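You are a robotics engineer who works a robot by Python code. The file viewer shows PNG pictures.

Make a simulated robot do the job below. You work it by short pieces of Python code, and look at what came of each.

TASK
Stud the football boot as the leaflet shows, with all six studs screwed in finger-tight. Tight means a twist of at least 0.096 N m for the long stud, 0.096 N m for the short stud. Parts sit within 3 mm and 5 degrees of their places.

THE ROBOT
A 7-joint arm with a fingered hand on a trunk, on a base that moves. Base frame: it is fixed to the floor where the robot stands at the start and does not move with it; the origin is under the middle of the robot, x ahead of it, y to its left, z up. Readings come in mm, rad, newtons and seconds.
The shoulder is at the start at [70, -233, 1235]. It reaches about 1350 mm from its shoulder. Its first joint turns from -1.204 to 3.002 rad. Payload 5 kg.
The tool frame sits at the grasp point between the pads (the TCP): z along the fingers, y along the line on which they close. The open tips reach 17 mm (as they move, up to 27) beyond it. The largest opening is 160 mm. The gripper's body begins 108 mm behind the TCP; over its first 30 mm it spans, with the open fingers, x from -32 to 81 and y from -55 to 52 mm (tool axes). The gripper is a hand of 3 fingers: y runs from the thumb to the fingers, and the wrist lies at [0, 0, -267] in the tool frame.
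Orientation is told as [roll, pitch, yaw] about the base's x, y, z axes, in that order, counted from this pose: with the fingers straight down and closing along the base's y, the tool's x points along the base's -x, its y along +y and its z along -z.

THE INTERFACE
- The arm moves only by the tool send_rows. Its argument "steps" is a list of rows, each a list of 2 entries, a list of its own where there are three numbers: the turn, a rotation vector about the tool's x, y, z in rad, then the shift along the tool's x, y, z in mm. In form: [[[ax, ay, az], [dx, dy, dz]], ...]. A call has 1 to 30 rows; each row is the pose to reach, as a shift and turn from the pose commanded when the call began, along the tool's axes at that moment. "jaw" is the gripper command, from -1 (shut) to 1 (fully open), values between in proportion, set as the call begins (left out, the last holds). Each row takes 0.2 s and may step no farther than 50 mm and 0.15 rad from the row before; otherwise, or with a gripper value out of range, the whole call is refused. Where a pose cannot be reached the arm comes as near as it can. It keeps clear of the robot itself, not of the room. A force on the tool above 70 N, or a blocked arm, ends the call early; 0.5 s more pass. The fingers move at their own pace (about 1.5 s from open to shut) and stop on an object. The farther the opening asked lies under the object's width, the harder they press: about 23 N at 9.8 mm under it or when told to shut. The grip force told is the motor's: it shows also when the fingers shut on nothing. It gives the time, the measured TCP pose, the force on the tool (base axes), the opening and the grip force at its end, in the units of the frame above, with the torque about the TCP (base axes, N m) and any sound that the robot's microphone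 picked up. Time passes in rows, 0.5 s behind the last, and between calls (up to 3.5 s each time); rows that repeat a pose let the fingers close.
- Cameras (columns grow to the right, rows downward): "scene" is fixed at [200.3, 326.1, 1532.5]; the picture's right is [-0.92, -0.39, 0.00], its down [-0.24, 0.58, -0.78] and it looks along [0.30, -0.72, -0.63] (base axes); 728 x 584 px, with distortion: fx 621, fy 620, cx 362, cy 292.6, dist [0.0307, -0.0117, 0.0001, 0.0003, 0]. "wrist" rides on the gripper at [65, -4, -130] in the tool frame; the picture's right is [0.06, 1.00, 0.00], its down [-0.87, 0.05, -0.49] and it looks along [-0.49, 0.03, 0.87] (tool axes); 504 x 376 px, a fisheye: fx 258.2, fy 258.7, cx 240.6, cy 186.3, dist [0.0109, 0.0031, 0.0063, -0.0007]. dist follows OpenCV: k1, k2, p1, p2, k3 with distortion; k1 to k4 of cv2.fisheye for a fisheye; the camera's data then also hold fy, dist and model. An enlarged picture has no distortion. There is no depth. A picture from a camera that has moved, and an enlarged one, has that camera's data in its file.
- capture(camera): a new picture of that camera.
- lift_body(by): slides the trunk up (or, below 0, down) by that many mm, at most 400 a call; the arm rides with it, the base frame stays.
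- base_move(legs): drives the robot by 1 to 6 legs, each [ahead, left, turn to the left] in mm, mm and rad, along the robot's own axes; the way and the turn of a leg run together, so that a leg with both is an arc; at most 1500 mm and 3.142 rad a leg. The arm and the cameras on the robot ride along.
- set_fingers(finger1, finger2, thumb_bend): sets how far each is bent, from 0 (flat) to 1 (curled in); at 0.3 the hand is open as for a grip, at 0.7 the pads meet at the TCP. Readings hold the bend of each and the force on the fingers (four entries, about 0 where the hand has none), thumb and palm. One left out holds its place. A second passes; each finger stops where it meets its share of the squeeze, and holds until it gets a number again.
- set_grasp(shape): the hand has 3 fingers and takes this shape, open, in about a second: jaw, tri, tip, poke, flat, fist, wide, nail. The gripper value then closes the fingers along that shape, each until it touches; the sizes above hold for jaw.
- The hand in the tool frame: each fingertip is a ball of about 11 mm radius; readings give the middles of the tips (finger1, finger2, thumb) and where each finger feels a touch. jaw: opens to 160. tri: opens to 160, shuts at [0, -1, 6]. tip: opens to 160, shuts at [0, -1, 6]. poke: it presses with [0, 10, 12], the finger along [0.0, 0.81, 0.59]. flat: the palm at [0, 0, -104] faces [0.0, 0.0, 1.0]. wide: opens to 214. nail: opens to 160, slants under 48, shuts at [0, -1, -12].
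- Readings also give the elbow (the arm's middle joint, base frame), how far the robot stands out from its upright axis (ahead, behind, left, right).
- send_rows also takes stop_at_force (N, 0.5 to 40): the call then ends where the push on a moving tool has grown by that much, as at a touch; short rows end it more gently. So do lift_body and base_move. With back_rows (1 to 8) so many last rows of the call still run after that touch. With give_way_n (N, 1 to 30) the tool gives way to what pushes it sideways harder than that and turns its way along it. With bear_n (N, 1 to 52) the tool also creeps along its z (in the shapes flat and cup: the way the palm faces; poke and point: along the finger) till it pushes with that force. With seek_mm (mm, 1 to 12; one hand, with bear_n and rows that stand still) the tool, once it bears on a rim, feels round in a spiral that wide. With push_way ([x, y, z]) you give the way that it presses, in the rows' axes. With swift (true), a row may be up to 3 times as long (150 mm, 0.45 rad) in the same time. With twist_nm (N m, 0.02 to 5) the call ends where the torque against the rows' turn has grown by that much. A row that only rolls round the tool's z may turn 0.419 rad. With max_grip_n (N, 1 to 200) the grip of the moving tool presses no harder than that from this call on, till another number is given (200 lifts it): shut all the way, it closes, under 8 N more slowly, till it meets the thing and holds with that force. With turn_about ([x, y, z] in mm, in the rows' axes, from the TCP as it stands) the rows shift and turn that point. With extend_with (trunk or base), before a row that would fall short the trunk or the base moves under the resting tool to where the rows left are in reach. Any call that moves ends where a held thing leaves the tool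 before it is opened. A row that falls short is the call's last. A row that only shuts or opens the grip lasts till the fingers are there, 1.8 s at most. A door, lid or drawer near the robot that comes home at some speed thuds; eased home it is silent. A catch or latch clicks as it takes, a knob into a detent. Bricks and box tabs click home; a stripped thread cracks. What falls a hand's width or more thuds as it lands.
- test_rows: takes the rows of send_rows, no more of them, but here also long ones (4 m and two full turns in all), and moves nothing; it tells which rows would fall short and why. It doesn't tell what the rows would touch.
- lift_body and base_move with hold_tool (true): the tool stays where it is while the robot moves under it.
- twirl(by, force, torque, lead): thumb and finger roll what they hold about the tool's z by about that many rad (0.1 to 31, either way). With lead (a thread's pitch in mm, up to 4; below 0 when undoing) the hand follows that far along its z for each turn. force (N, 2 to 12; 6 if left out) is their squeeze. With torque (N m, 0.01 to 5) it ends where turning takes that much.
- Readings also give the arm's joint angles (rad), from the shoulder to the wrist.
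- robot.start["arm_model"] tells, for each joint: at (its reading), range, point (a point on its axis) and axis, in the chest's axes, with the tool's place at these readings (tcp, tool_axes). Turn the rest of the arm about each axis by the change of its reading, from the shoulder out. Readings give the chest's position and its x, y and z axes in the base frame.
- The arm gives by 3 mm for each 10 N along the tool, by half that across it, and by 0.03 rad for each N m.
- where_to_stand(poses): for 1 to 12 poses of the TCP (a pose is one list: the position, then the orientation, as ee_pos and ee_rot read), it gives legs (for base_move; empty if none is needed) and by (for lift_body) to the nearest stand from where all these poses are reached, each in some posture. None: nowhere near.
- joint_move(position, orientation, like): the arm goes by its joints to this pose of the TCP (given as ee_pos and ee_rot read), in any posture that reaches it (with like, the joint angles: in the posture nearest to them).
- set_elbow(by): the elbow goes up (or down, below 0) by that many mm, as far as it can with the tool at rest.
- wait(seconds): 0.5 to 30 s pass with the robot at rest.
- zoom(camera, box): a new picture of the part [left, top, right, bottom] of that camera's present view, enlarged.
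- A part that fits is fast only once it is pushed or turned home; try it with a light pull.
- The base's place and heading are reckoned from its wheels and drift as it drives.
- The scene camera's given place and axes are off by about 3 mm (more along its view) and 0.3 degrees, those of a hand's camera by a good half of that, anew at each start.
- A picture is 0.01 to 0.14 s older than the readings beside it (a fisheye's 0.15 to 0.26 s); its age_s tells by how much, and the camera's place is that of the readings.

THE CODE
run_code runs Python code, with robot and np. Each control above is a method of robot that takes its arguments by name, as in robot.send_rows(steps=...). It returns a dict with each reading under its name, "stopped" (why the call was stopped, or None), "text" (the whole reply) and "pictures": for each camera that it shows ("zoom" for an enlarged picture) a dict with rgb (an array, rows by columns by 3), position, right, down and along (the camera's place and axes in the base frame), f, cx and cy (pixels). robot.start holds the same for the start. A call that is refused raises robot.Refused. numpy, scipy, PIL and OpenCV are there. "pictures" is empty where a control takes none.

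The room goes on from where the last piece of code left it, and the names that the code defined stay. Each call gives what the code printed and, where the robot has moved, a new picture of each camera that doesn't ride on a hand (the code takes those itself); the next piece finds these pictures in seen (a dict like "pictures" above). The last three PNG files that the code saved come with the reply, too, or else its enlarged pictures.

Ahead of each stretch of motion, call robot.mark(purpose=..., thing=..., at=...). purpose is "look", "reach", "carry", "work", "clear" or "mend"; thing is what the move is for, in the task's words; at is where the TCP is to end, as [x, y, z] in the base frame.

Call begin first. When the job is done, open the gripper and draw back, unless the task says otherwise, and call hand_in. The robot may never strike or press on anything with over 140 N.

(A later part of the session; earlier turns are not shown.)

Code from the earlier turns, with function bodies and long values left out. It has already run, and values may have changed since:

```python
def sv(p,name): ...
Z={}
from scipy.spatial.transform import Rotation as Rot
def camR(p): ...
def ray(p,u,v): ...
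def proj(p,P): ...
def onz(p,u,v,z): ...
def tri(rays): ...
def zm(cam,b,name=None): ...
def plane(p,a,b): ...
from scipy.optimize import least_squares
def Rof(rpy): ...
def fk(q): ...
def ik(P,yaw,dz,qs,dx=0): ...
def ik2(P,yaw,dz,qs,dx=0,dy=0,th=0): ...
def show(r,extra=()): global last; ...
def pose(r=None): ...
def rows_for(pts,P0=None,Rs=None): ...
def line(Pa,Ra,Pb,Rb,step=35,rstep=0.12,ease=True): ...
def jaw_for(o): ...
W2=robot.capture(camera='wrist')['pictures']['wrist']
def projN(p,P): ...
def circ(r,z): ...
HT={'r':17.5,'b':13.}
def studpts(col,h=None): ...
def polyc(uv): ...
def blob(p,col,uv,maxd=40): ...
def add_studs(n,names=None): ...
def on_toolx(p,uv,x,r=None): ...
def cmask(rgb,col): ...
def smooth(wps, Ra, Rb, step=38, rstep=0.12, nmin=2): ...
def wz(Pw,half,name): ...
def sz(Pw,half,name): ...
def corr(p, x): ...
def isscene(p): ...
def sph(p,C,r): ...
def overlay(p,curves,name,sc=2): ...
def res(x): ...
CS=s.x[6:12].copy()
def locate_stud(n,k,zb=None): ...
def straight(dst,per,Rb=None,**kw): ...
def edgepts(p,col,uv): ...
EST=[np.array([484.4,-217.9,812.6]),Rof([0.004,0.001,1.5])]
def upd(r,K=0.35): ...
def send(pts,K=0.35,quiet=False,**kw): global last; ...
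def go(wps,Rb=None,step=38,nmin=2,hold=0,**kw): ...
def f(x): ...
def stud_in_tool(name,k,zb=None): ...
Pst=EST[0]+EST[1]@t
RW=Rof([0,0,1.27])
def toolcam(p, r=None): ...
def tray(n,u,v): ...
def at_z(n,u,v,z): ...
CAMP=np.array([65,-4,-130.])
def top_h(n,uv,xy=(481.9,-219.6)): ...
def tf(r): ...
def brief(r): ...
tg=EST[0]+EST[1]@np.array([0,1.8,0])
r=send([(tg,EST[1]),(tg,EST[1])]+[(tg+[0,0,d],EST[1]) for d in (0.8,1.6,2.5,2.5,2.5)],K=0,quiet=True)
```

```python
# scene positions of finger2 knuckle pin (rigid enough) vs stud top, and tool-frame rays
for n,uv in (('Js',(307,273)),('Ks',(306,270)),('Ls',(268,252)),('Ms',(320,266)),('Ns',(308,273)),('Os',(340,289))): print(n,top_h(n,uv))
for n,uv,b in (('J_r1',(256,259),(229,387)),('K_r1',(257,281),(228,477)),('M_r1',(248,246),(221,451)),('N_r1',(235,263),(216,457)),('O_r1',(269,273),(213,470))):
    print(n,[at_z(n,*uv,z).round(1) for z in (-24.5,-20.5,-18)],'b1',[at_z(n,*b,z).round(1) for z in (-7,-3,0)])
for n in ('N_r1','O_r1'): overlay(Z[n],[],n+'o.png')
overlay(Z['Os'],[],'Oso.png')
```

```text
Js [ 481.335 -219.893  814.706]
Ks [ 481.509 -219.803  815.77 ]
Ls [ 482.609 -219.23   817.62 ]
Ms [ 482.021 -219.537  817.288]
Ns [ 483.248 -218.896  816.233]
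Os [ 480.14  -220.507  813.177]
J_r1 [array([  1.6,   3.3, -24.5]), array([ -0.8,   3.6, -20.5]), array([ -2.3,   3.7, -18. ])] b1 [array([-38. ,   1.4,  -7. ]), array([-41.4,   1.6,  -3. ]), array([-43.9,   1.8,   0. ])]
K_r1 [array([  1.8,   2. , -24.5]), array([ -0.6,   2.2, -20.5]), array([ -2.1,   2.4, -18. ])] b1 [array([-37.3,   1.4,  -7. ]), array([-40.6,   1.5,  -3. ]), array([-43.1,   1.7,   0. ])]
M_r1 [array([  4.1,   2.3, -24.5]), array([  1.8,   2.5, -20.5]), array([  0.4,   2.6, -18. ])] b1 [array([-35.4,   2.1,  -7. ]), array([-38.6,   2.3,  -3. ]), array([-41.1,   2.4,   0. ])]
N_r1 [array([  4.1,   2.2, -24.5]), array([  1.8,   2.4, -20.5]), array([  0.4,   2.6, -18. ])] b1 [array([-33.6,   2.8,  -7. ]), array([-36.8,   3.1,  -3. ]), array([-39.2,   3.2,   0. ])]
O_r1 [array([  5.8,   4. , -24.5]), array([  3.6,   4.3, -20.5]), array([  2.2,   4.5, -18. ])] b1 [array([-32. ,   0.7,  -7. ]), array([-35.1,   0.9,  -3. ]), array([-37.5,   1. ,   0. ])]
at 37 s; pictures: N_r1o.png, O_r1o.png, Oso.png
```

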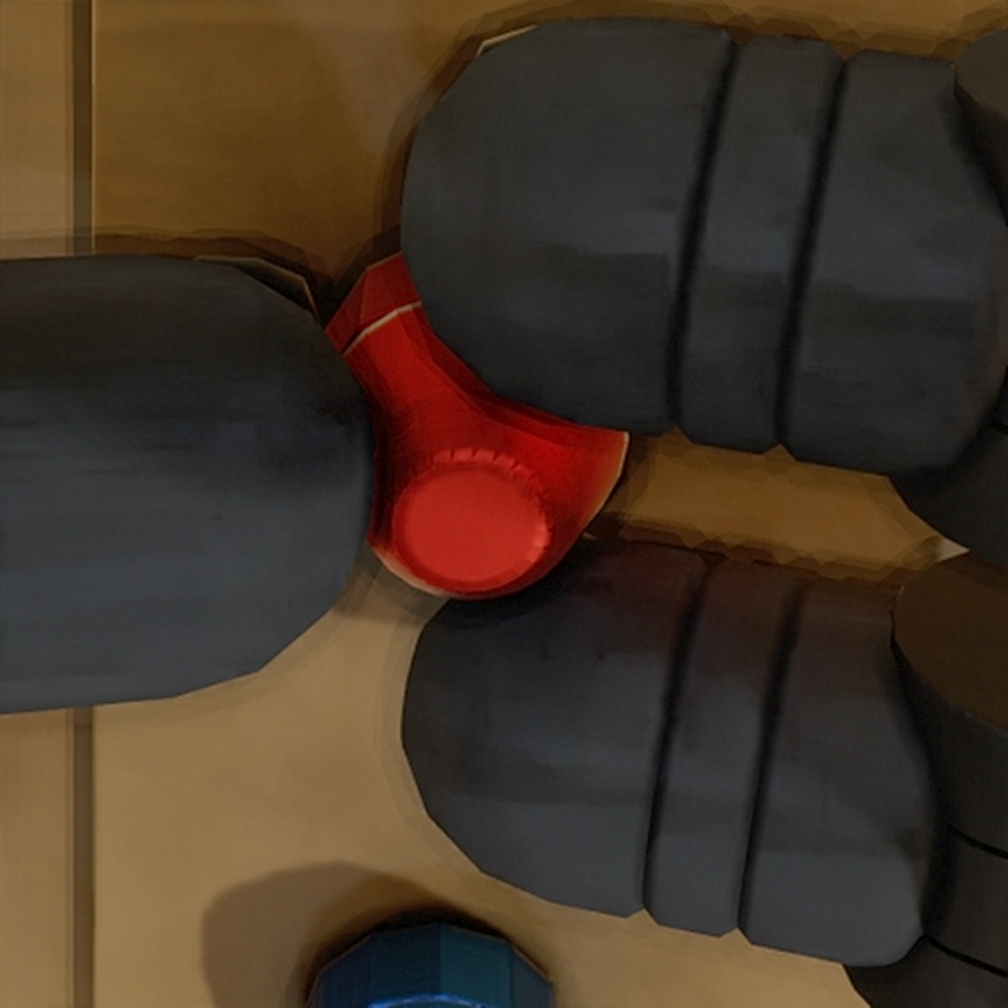

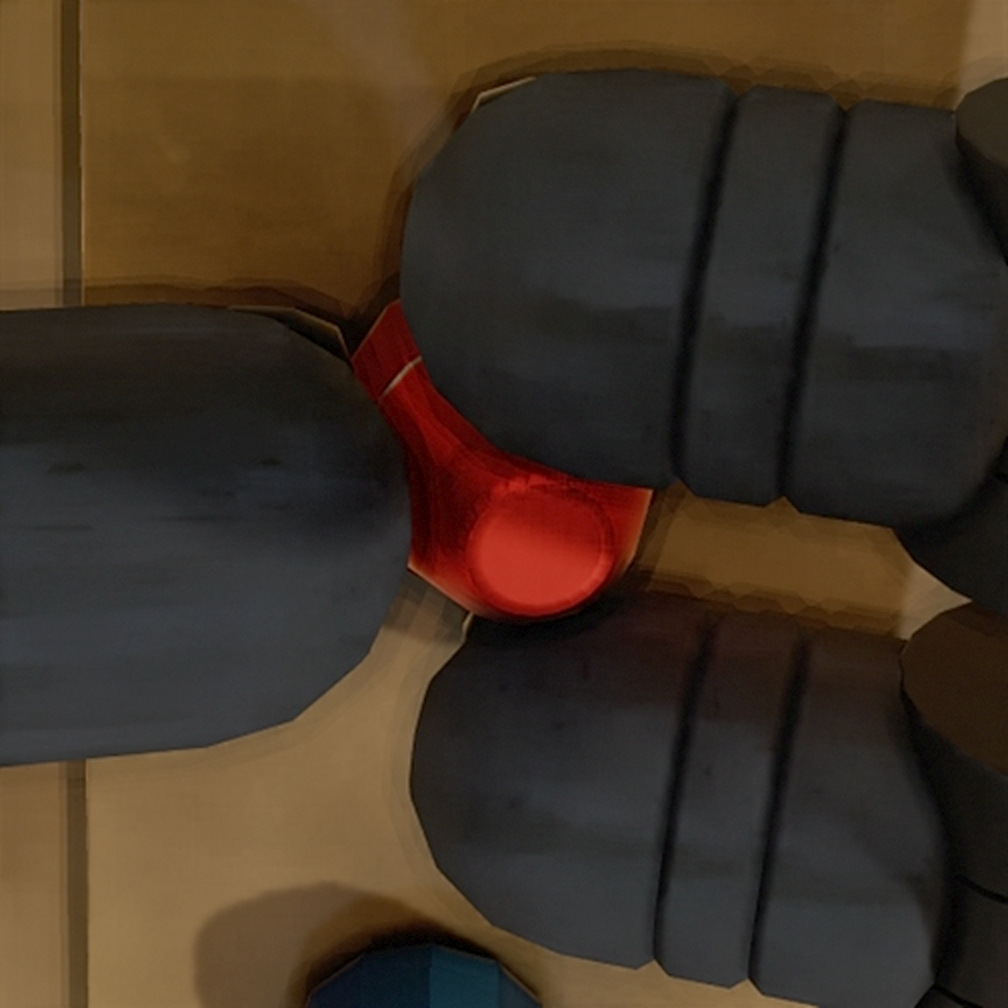

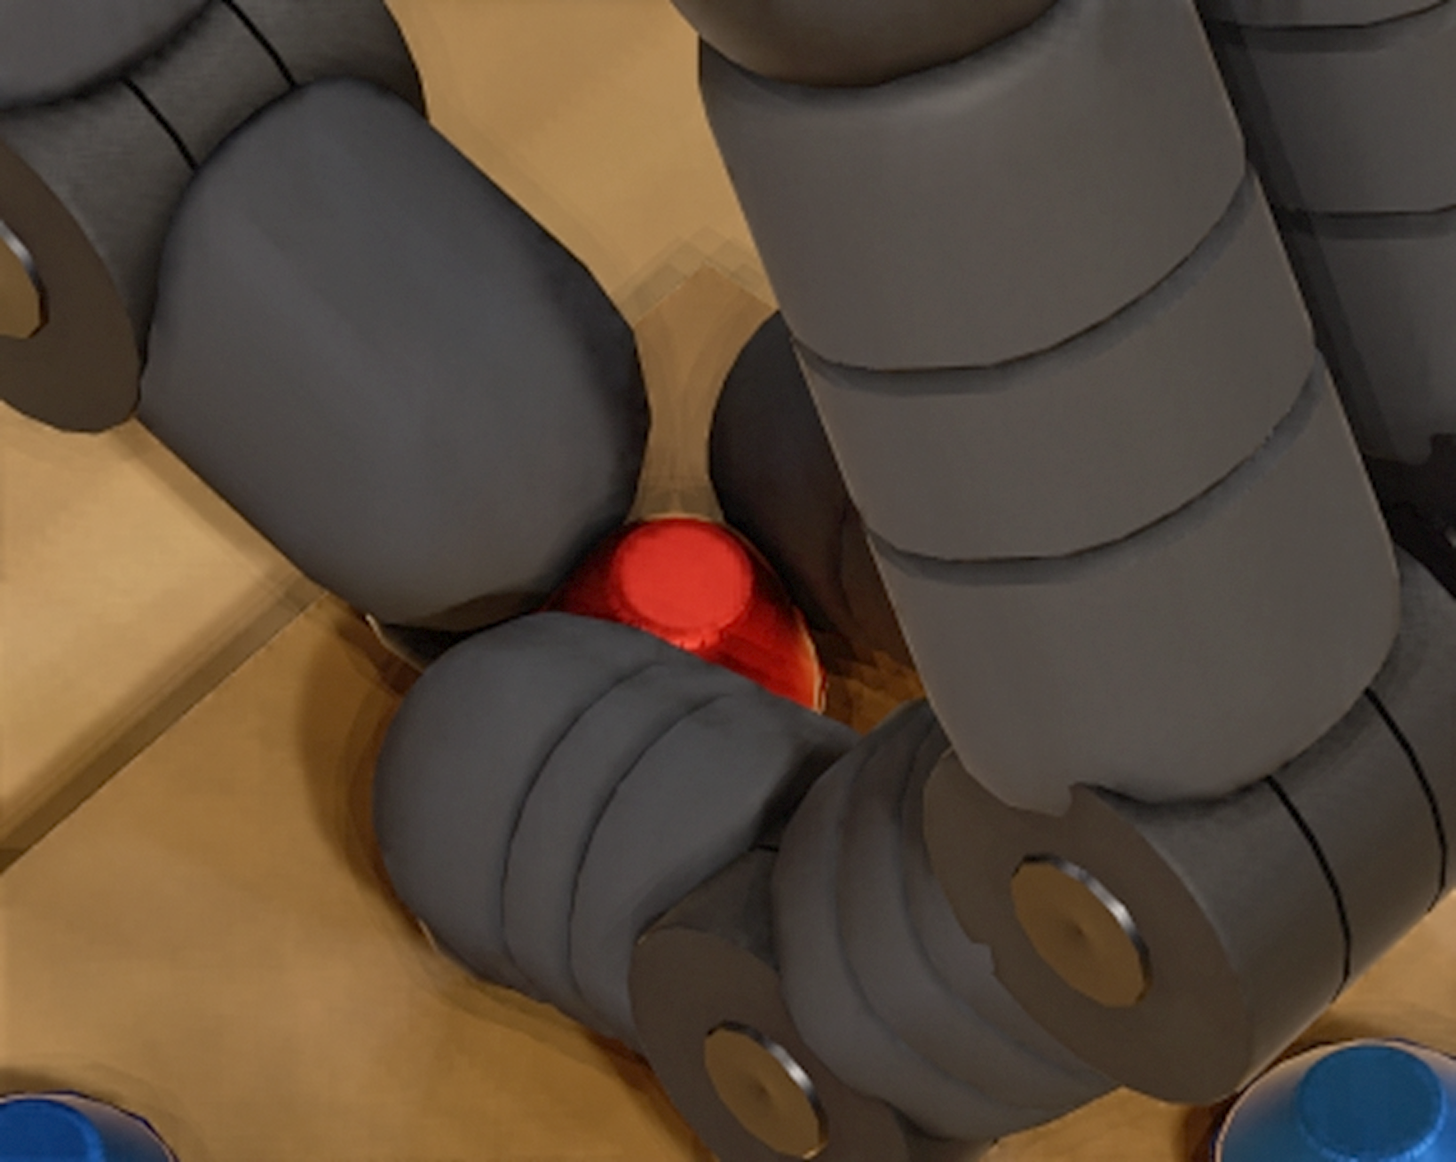

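```python
tg=EST[0]+EST[1]@np.array([0.3,-1.0,0])
r=send([(tg+[0,0,-d],EST[1]) for d in (1,2,3,3,3,3)],K=0,quiet=True);brief(r)
```

```text
37.8 None pos [484.3, -219.9, 796.6] Ftool [ 0.73 -2.11 -3.2 ] open 0.1 grip 5.1 [2.3, 1.5, 0.0, 0.0, 5.0, 0.0] 
  tips [[14.8, 6.9, -12.8], [-14.8, 9.3, -12.9], [-0.1, -11.9, -13.4]] touch [[7.0, 6.6, -9.5], [-7.2, 5.5, -9.1], [-0.3, -4.1, -5.5]]
at 38 s; pictures: scene
```

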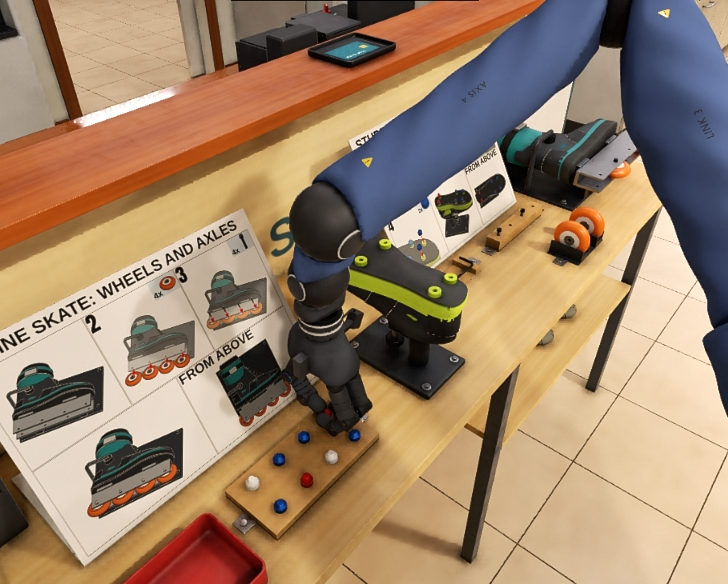

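```python
wz(Pst+[0,0,12],50,'P_r1');sz(Pst+[0,0,15],22,'Ps');overlay(Z['P_r1'],[],'P_r1o.png');sz(Pst+[0,0,35],55,'Pw')
```

```text
at 38 s; pictures: Ps.png, P_r1o.png, Pw.png
```

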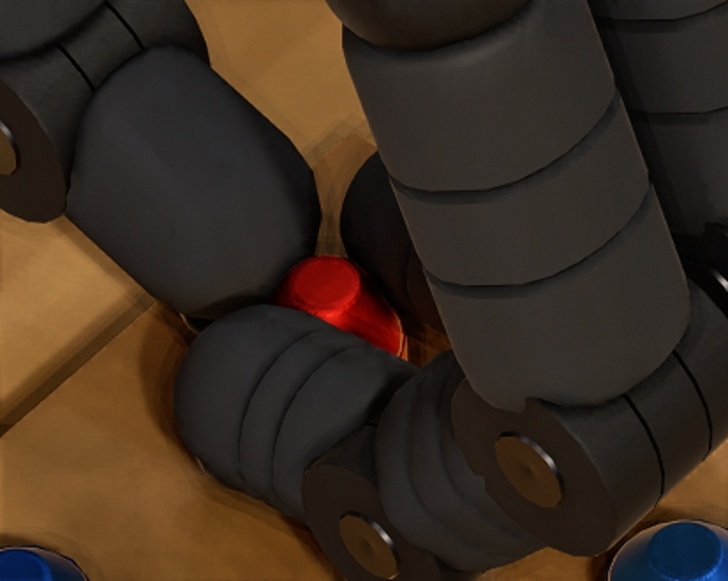

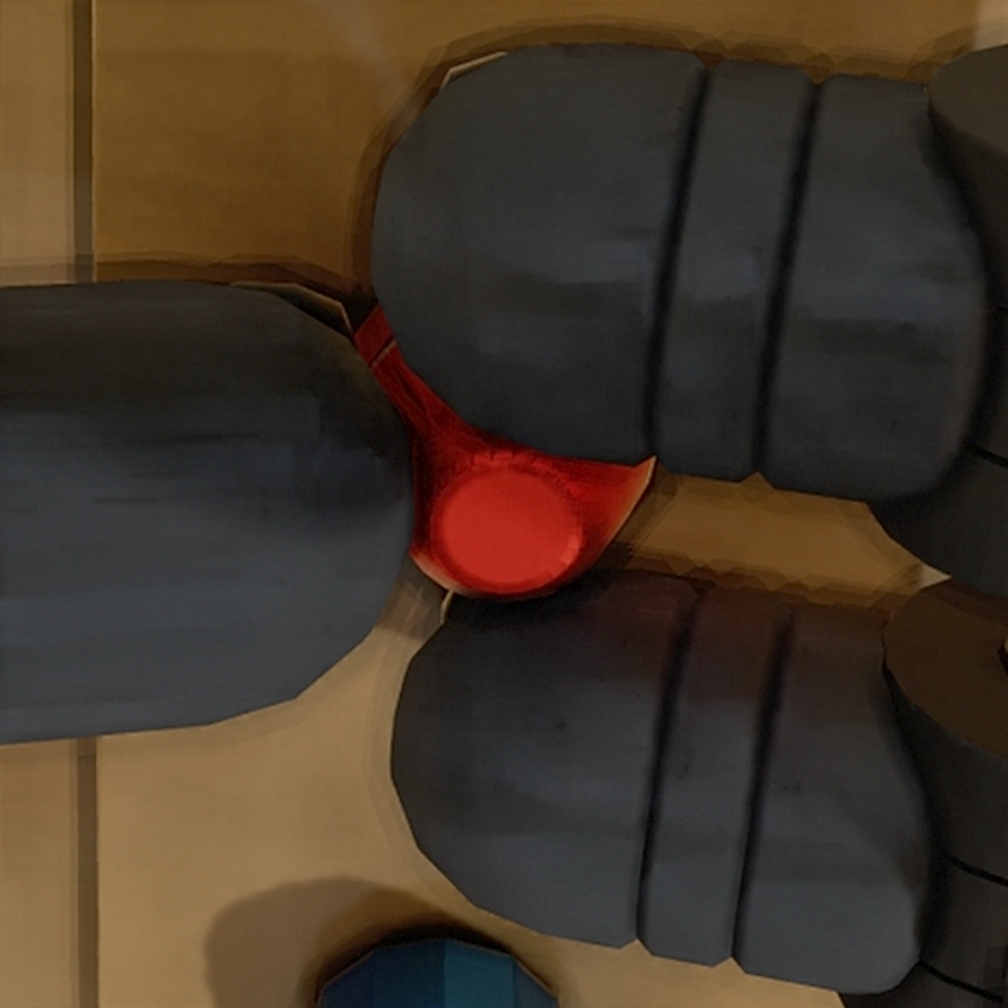

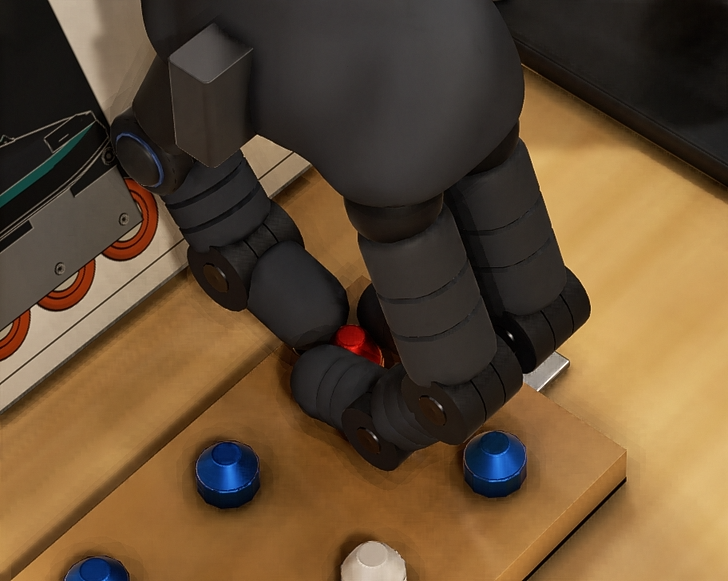

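```python
def stud_tool(name,col,zb,guess=(2.7,2.5)):
    p=toolcam(Z[name]);sp=studpts(col)*[1,1,-1]
    c,A=polyc(projN(p,sp+[*guess,zb]));b=blob(Z[name],col,c,80)
    x=least_squares(lambda x: polyc(projN(p,sp+[x[0],x[1],zb]))[0]-b[1],guess).x
    return x,b[2]/A
HT['r']=18.
def tz(c,half,name):
    w=toolcam(W2);u,v=proj(w,c)
    return zm('wrist',[max(0,u-half),max(0,v-half),min(504,u+half),min(376,v+half)],name)
P=EST[0].copy()
r=send([(P,RW)]*2+[(P+[0,0,-d],RW) for d in np.arange(0.8,7,0.8)],jaw=jaw_for(14),stop_at_force=6,quiet=True);brief(r)
tz([2,3,-15],50,'Q_r1');print(stud_tool('Q_r1','r',-7))
```

```text
41.3 stopped in row 10: the force on the tool changed by as much as was asked; the commanded pose now lies on the row's line, as far along as the tool got pos [483.1, -218.9, 792.2] Ftool [-0.54  0.28 -1.6 ] open 14.7 grip 0.2 [0.4, 1.2, 0.0, 0.0, 0.5, 0.0] 
  tips [[14.8, 17.2, -11.9], [-14.7, 17.2, -11.8], [0.1, -19.4, -13.4]] touch [[14.7, 17.5, -1.1], [-15.4, 18.3, -1.2], [-1.0, -18.8, -1.9]]
(array([2.939, 1.979]), np.float64(0.9394189857397974))
at 41 s; pictures: scene, Q_r1.png
```

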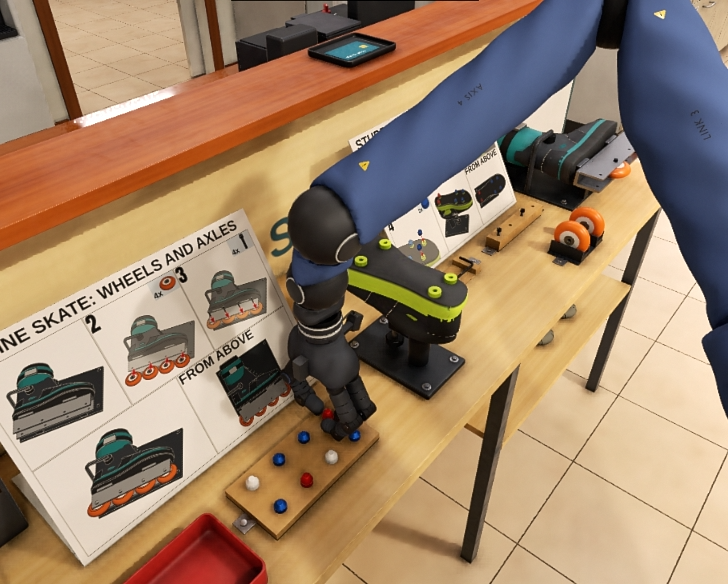

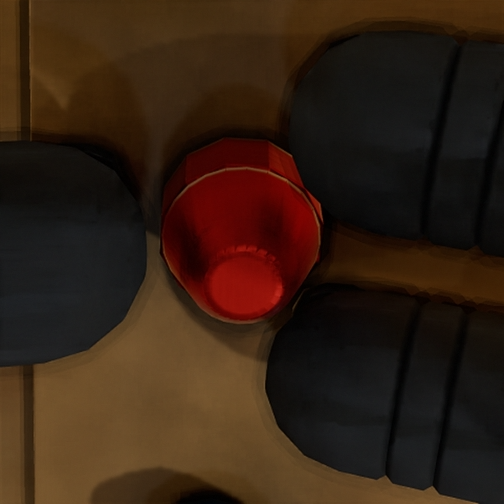

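```python
r=send([(EST[0].copy(),EST[1])]*6,jaw=-1,max_grip_n=10,bear_n=6,quiet=True);brief(r);print(r['bend'])
tz([2,3,-15],50,'R_r1');sz(Pst+[0,0,15],22,'Rs');overlay(Z['R_r1'],[],'R_r1o.png')
```

```text
43.0 None pos [483.3, -218.0, 791.2] Ftool [-0.1   0.97 -5.3 ] open 4.5 grip 9.4 [6.5, 5.8, 0.0, 0.0, 8.8, 0.0] 
  tips [[15.3, 9.7, -13.0], [-15.1, 9.7, -12.7], [0.0, -15.1, -13.8]] touch [[10.5, 7.7, -8.3], [-10.5, 7.0, -7.6], [1.1, -6.9, -10.3]]
[0.75, 0.75, 0.59]
at 43 s; pictures: scene, R_r1.png, Rs.png, R_r1o.png
```

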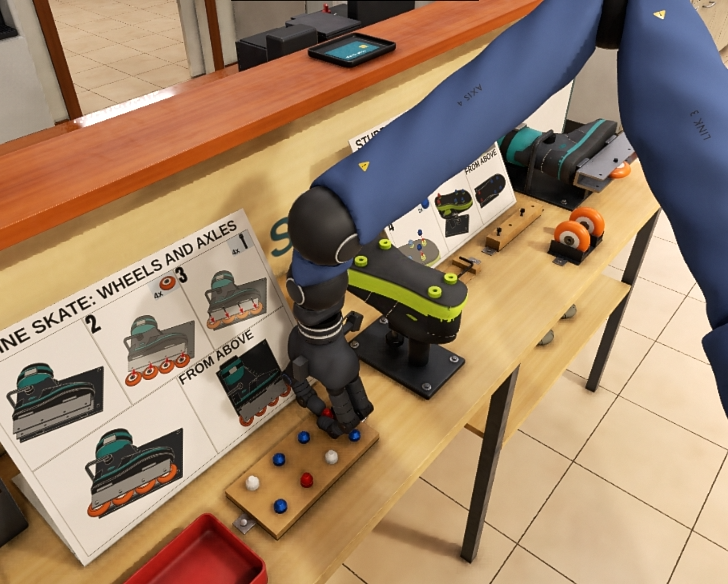

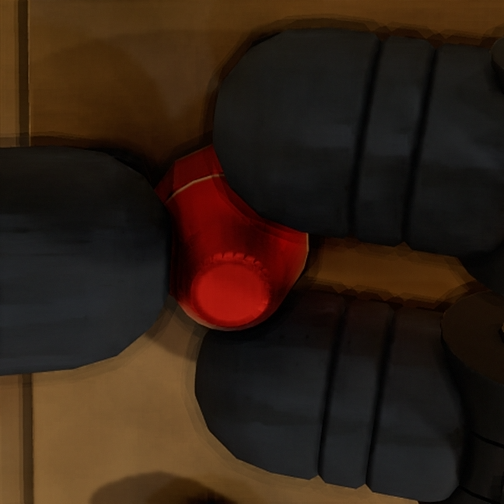

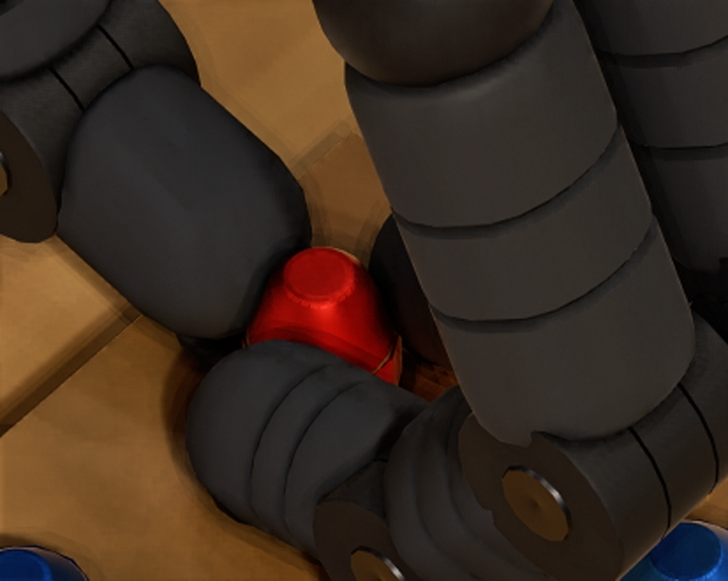

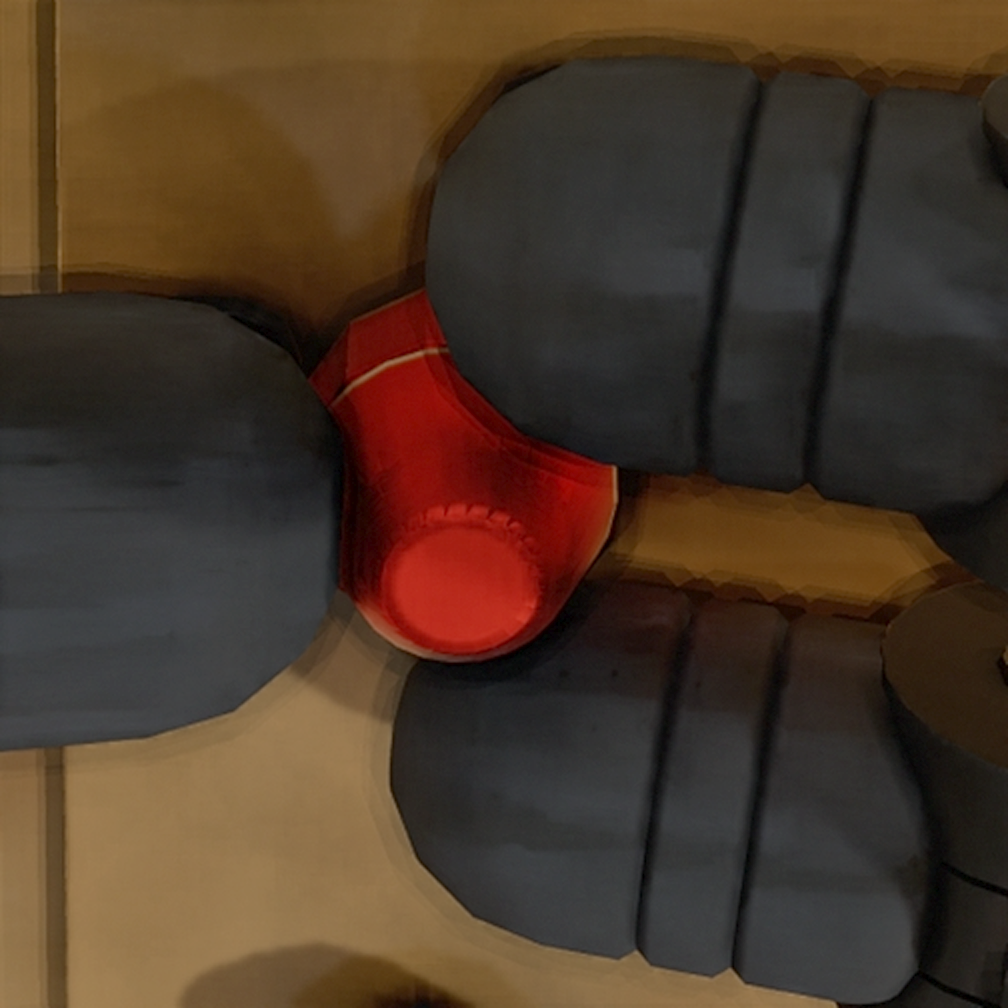

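```python
robot.mark(purpose='carry',thing='first long (red) stud',at=[483,-218,795])
P=EST[0].copy();Yv=EST[1][:,1]
r=send([(P+[0,0,d]+Yv*min(0.8,d*0.3),EST[1]) for d in (1,2,3,4,5,5,5)],K=0,quiet=True);brief(r);print(r['bend'])
tz([2,3,-15],50,'S_r1');sz(Pst+[0,0,15],22,'Ss');overlay(Z['S_r1'],[],'S_r1o.png')
```

```text
44.5 None pos [482.4, -218.3, 792.8] Ftool [-0.06  0.07 -0.13] open 3.5 grip 9.8 [4.1, 4.0, 0.0, 0.1, 5.6, 0.0] 
  tips [[15.2, 9.6, -12.2], [-15.2, 10.5, -11.9], [0.0, -15.1, -13.8]] touch [[7.5, 5.3, -9.5], [-8.4, 6.0, -9.6], [-0.3, -6.3, -10.5]]
[0.75, 0.75, 0.59]
at 45 s; pictures: scene, S_r1.png, Ss.png, S_r1o.png
```

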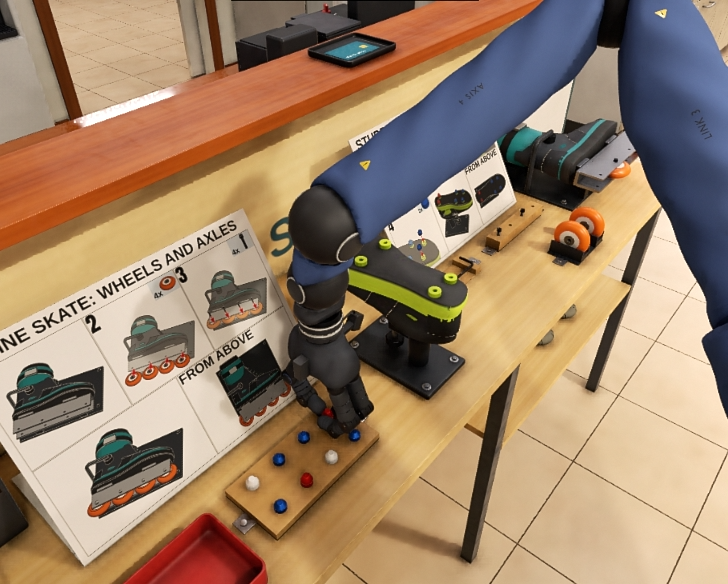

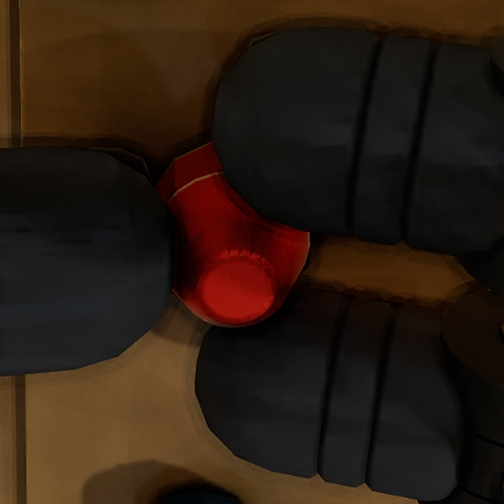

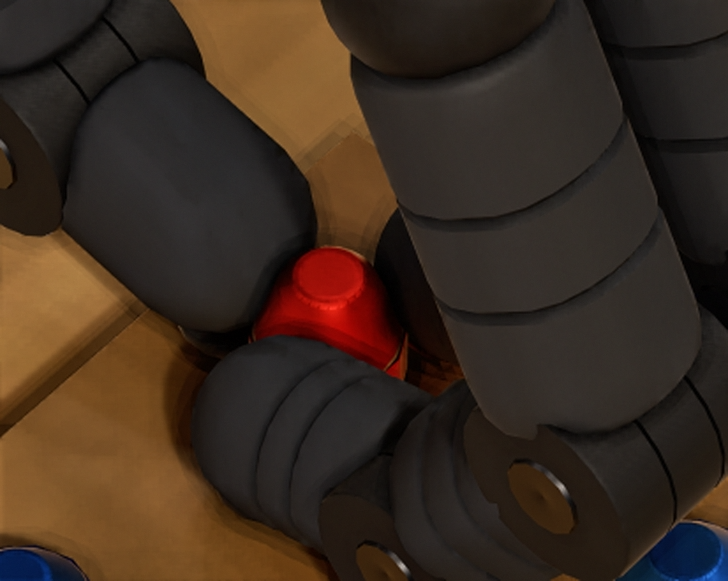

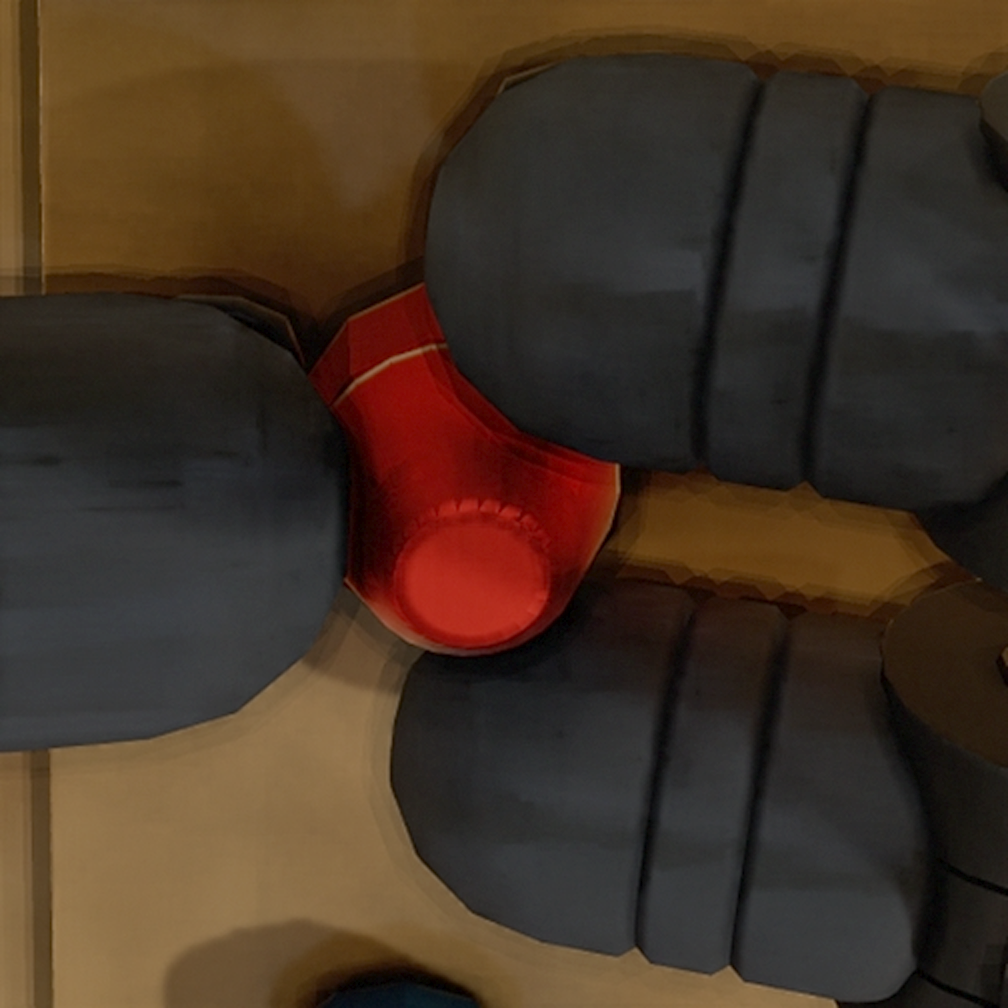

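```python
EST[0]=np.array([482.5,-218.2,793.0]);P=EST[0].copy()
r=send([(P+[0,0,d],EST[1]) for d in (1,2,3.5,3.5,3.5)],K=0,quiet=True);brief(r);print(r['bend'])
tz([2,3,-15],50,'T_r1');sz(Pst+[0,0,15],22,'Ts');overlay(Z['T_r1'],[],'T_r1o.png')
```

```text
45.6 None pos [483.4, -218.4, 798.2] Ftool [-0.02 -0.16  0.14] open 3.5 grip 9.8 [4.1, 3.9, 0.0, 0.0, 5.7, 0.0] 
  tips [[15.2, 9.6, -12.2], [-15.2, 10.5, -11.9], [0.0, -15.1, -13.8]] touch [[7.2, 5.9, -9.6], [-8.7, 6.0, -10.2], [-0.2, -6.2, -9.5]]
[0.75, 0.75, 0.59]
at 46 s; pictures: scene, T_r1.png, Ts.png, T_r1o.png
```

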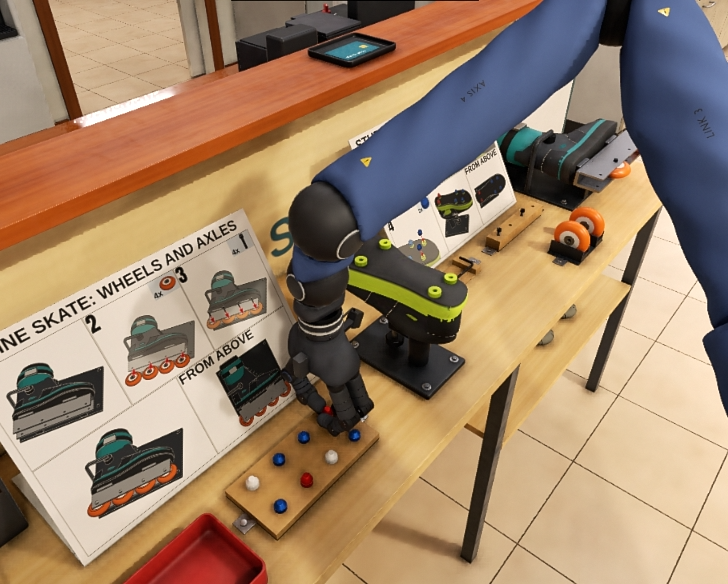

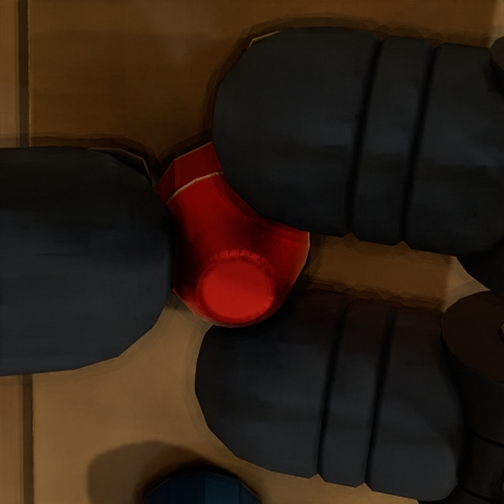

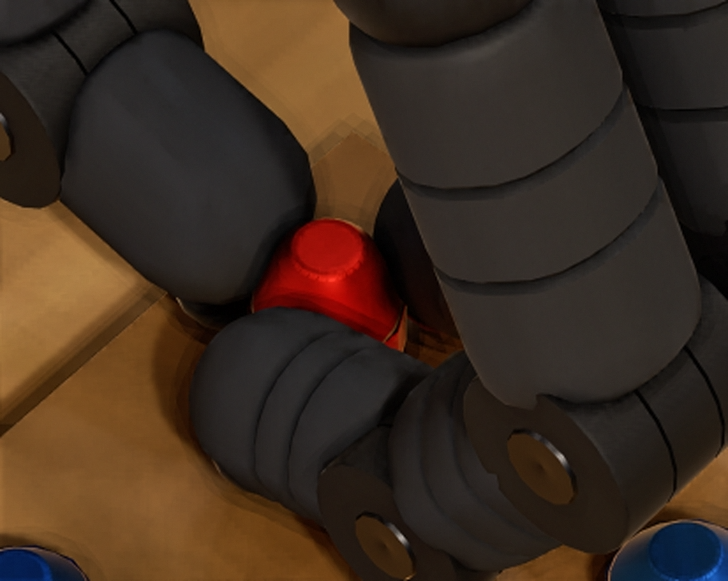

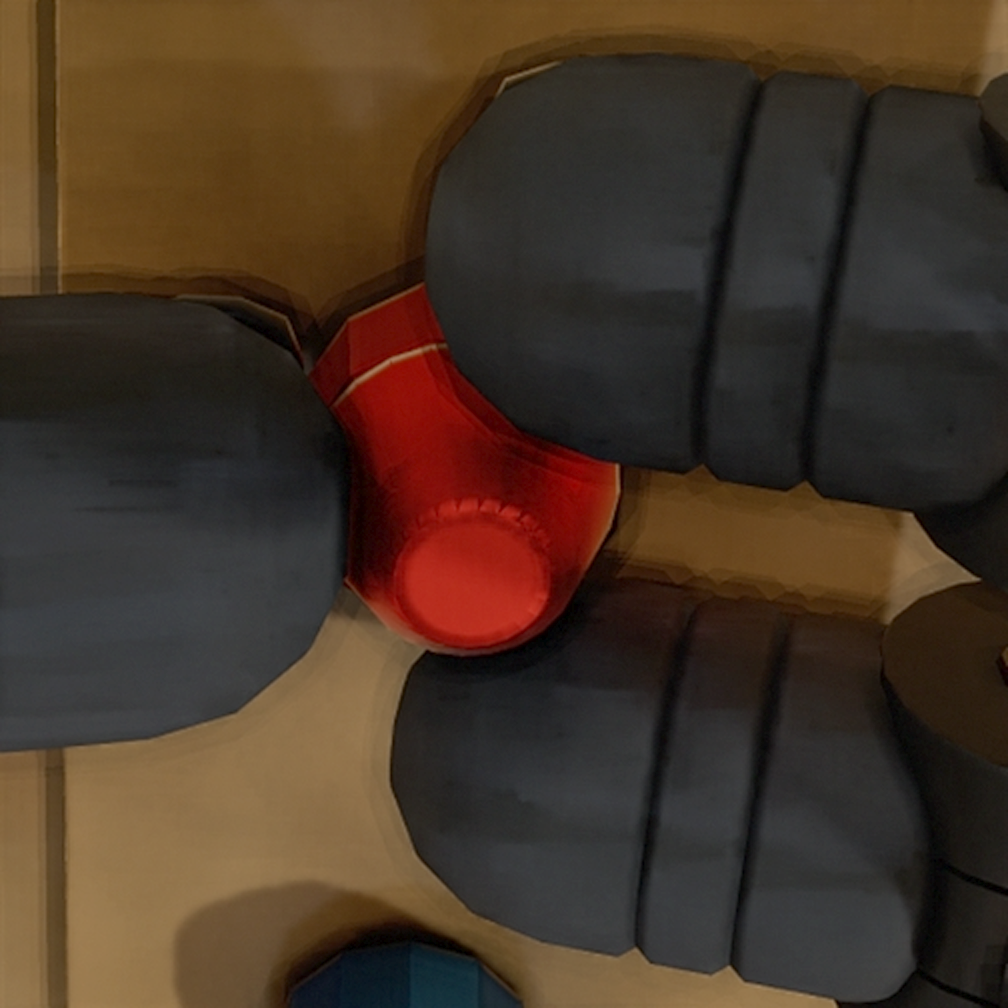

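```python
DELTA=np.array([-2.7,0.8,5.4])   # true = seen + DELTA (tool frame)
EST[0]=np.array([482.8,-218.3,797.3]);P=EST[0].copy()
robot.mark(purpose='carry',thing='first long (red) stud',at=[366,-378,1060])
pts=[(P+[0,0,d],EST[1]) for d in (2,5,10,18)]
Rb=Rof([0,0,2.5])
pts+=smooth([pts[-1][0],P+[-10,0,150],[440,-270,1050],[366,-378,1060]],EST[1],Rb,step=36)
print(len(pts),robot.test_rows(steps=rows_for(pts,*EST))['text'])
r=send(pts,quiet=True);brief(r);print(r['ee_rot'],r['joint angles'])
W3=robot.capture(camera='wrist')['pictures']['wrist'];sv(W3,'w3.png');lastU=r;estU=[EST[0].copy(),EST[1].copy()]
wz([367,-373,977],55,'U_heel');sz(EST[0]+[0,0,5],25,'Us')
```

```text
17 every row is in reach
fingertips at the last pose, as now bent (base frame): [[370.0, -395.0, 1072.0], [346.0, -377.0, 1072.0], [373.0, -366.0, 1074.0]]
49.5 None pos [364.6, -379.1, 1062.7] Ftool [-0.38  0.16 -0.  ] open 3.5 grip 9.5 [4.1, 4.0, 0.1, 0.1, 5.6, 0.0] 
  tips [[15.2, 9.6, -12.2], [-15.2, 10.5, -11.9], [0.0, -15.1, -13.8]] touch [[8.3, 5.1, -9.7], [-7.8, 4.5, -9.2], [0.0, -6.2, -10.2]]
[0.0, 0.002, 2.497] [0.101, 2.327, 0.094, 2.143, -1.264, 0.717, -1.808]
at 49 s; pictures: scene, w3.png, U_heel.png, Us.png
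```

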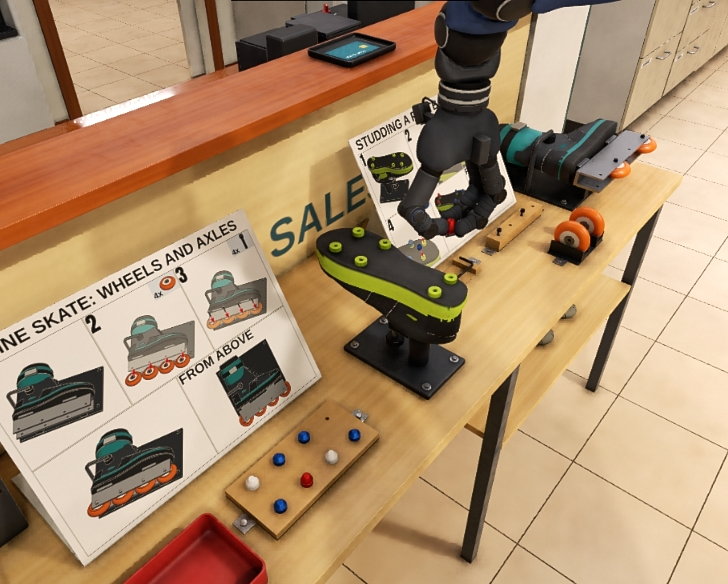

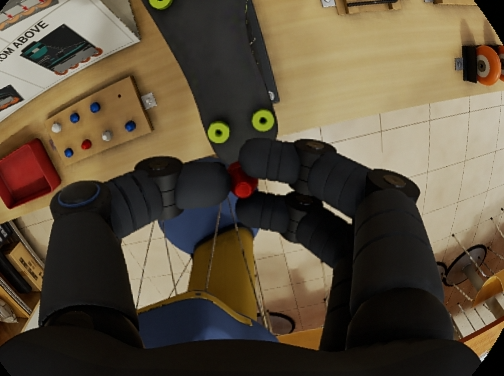

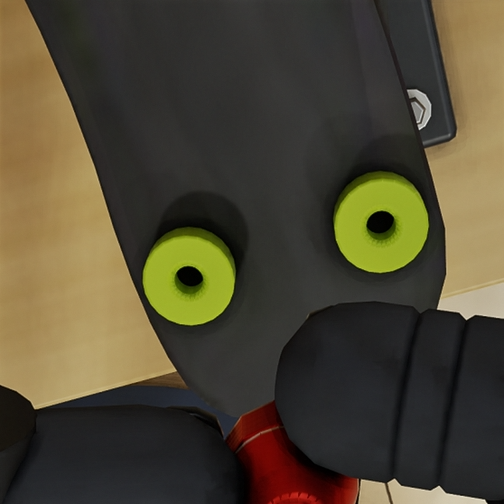

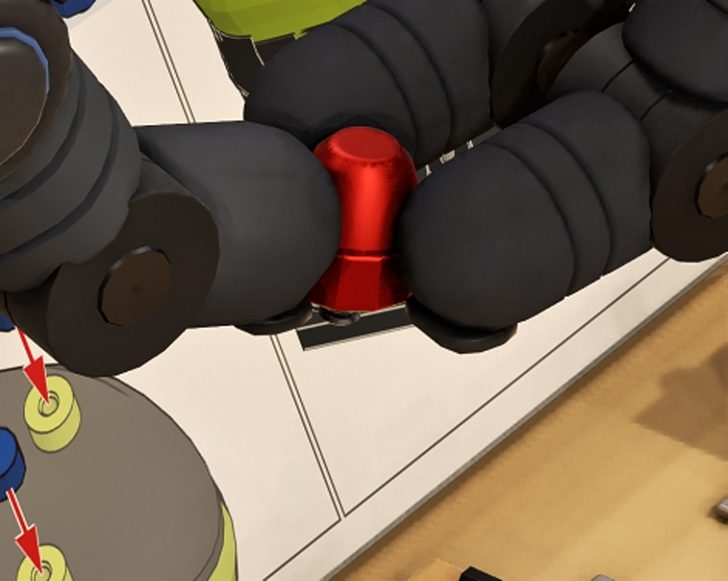

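```python
CAMR=np.array([[0.062,0.998,0.],[-0.87,0.054,-0.491],[-0.49,0.03,0.871]]).T
U_,_,V_=np.linalg.svd(CAMR);CAMR=U_@V_
def truecam(p,P,R,delta=None):
    q=dict(p);q['position']=P+R@(CAMP+(DELTA if delta is None else delta));q['right'],q['down'],q['along']=(R@CAMR).T;return q
def campose(p):
    R=camR(p)@CAMR.T;return np.array(p['position'])-R@CAMP,R
def bosspts(r=9.55,h=7): return np.r_[circ(r,0),circ(r,-h)]
SK={'hL':[374.2,-353.2,977],'hR':[362.4,-392.5,977],'bL':[501,-382.9,977],'bR':[483.7,-439.8,977],'tL':[552.7,-402.3,977],'tR':[536.5,-455.3,977]}
POSE={'U_heel':((estU[0]+pose(lastU)[0]+campose(Z['U_heel'])[0])/3,estU[1])}
print(estU[0],pose(lastU)[0],campose(Z['U_heel'])[0])
wz([450,-400,977],110,'U_ball');POSE['U_ball']=POSE['U_heel']
sz([367,-373,977],24,'s_heel');sz([520,-420,977],36,'s_front')
for n in ('A_board','A_boot','B_board','C_board','D_r1','D_board'): POSE[n]=campose(Z[n])
OB2=[]
def cam_of(n,delta=None,cs=None,dp=None):
    p=Z[n]
    if isscene(p): return corr(p,CS if cs is None else cs)
    P,R=POSE[n]
    if dp is not None: P=P+dp[:3];R=Rot.from_rotvec(dp[3:]).as_matrix()@R
    return truecam(p,P,R,delta)
def add_boss(n,ks=None,maxd=60):
    q=cam_of(n)
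    for k in ks or SK:
        try: c,A=polyc(projN(q,bosspts()+SK[k]))
        except Exception: continue
        b=blob(Z[n],'g',c,maxd)
        if b and 0.8<b[2]/A<1.25: OB2.append((n,k,b[1],b[2]));print(n,k,(b[1]-c).round(1),round(b[2]/A,3))
for n in ('s_heel','s_front','A_boot','U_heel','U_ball'): add_boss(n)
```

```text
[ 365.51  -378.385 1060.945] [ 364.6 -379.1 1062.7] [ 364.183 -378.106 1062.611]
s_heel hL [ 42.3 -20.9] 0.979
s_heel hR [ 41.7 -18.1] 0.96
s_front bL [25.2 -8.7] 0.976
s_front bR [25.9 -8.6] 0.945
s_front tL [25.4 -7.3] 0.978
s_front tR [25.8 -7.8] 0.959
A_boot bL [3.7 3.7] 0.94
A_boot bR [6.4 3.7] 0.888
A_boot tL [ 4.4 -0. ] 0.958
A_boot tR [6.8 0.2] 0.953
U_heel hL [40.5 -8. ] 0.912
U_heel hR [34.  -3.9] 0.911
U_ball hL [16.  -3.1] 0.925
U_ball hR [13.8 -1.4] 0.919
U_ball bL [26.6 15.3] 0.854
U_ball bR [20.1 20.3] 0.857
at 49 s; pictures: U_ball.png, s_heel.png, s_front.png
```

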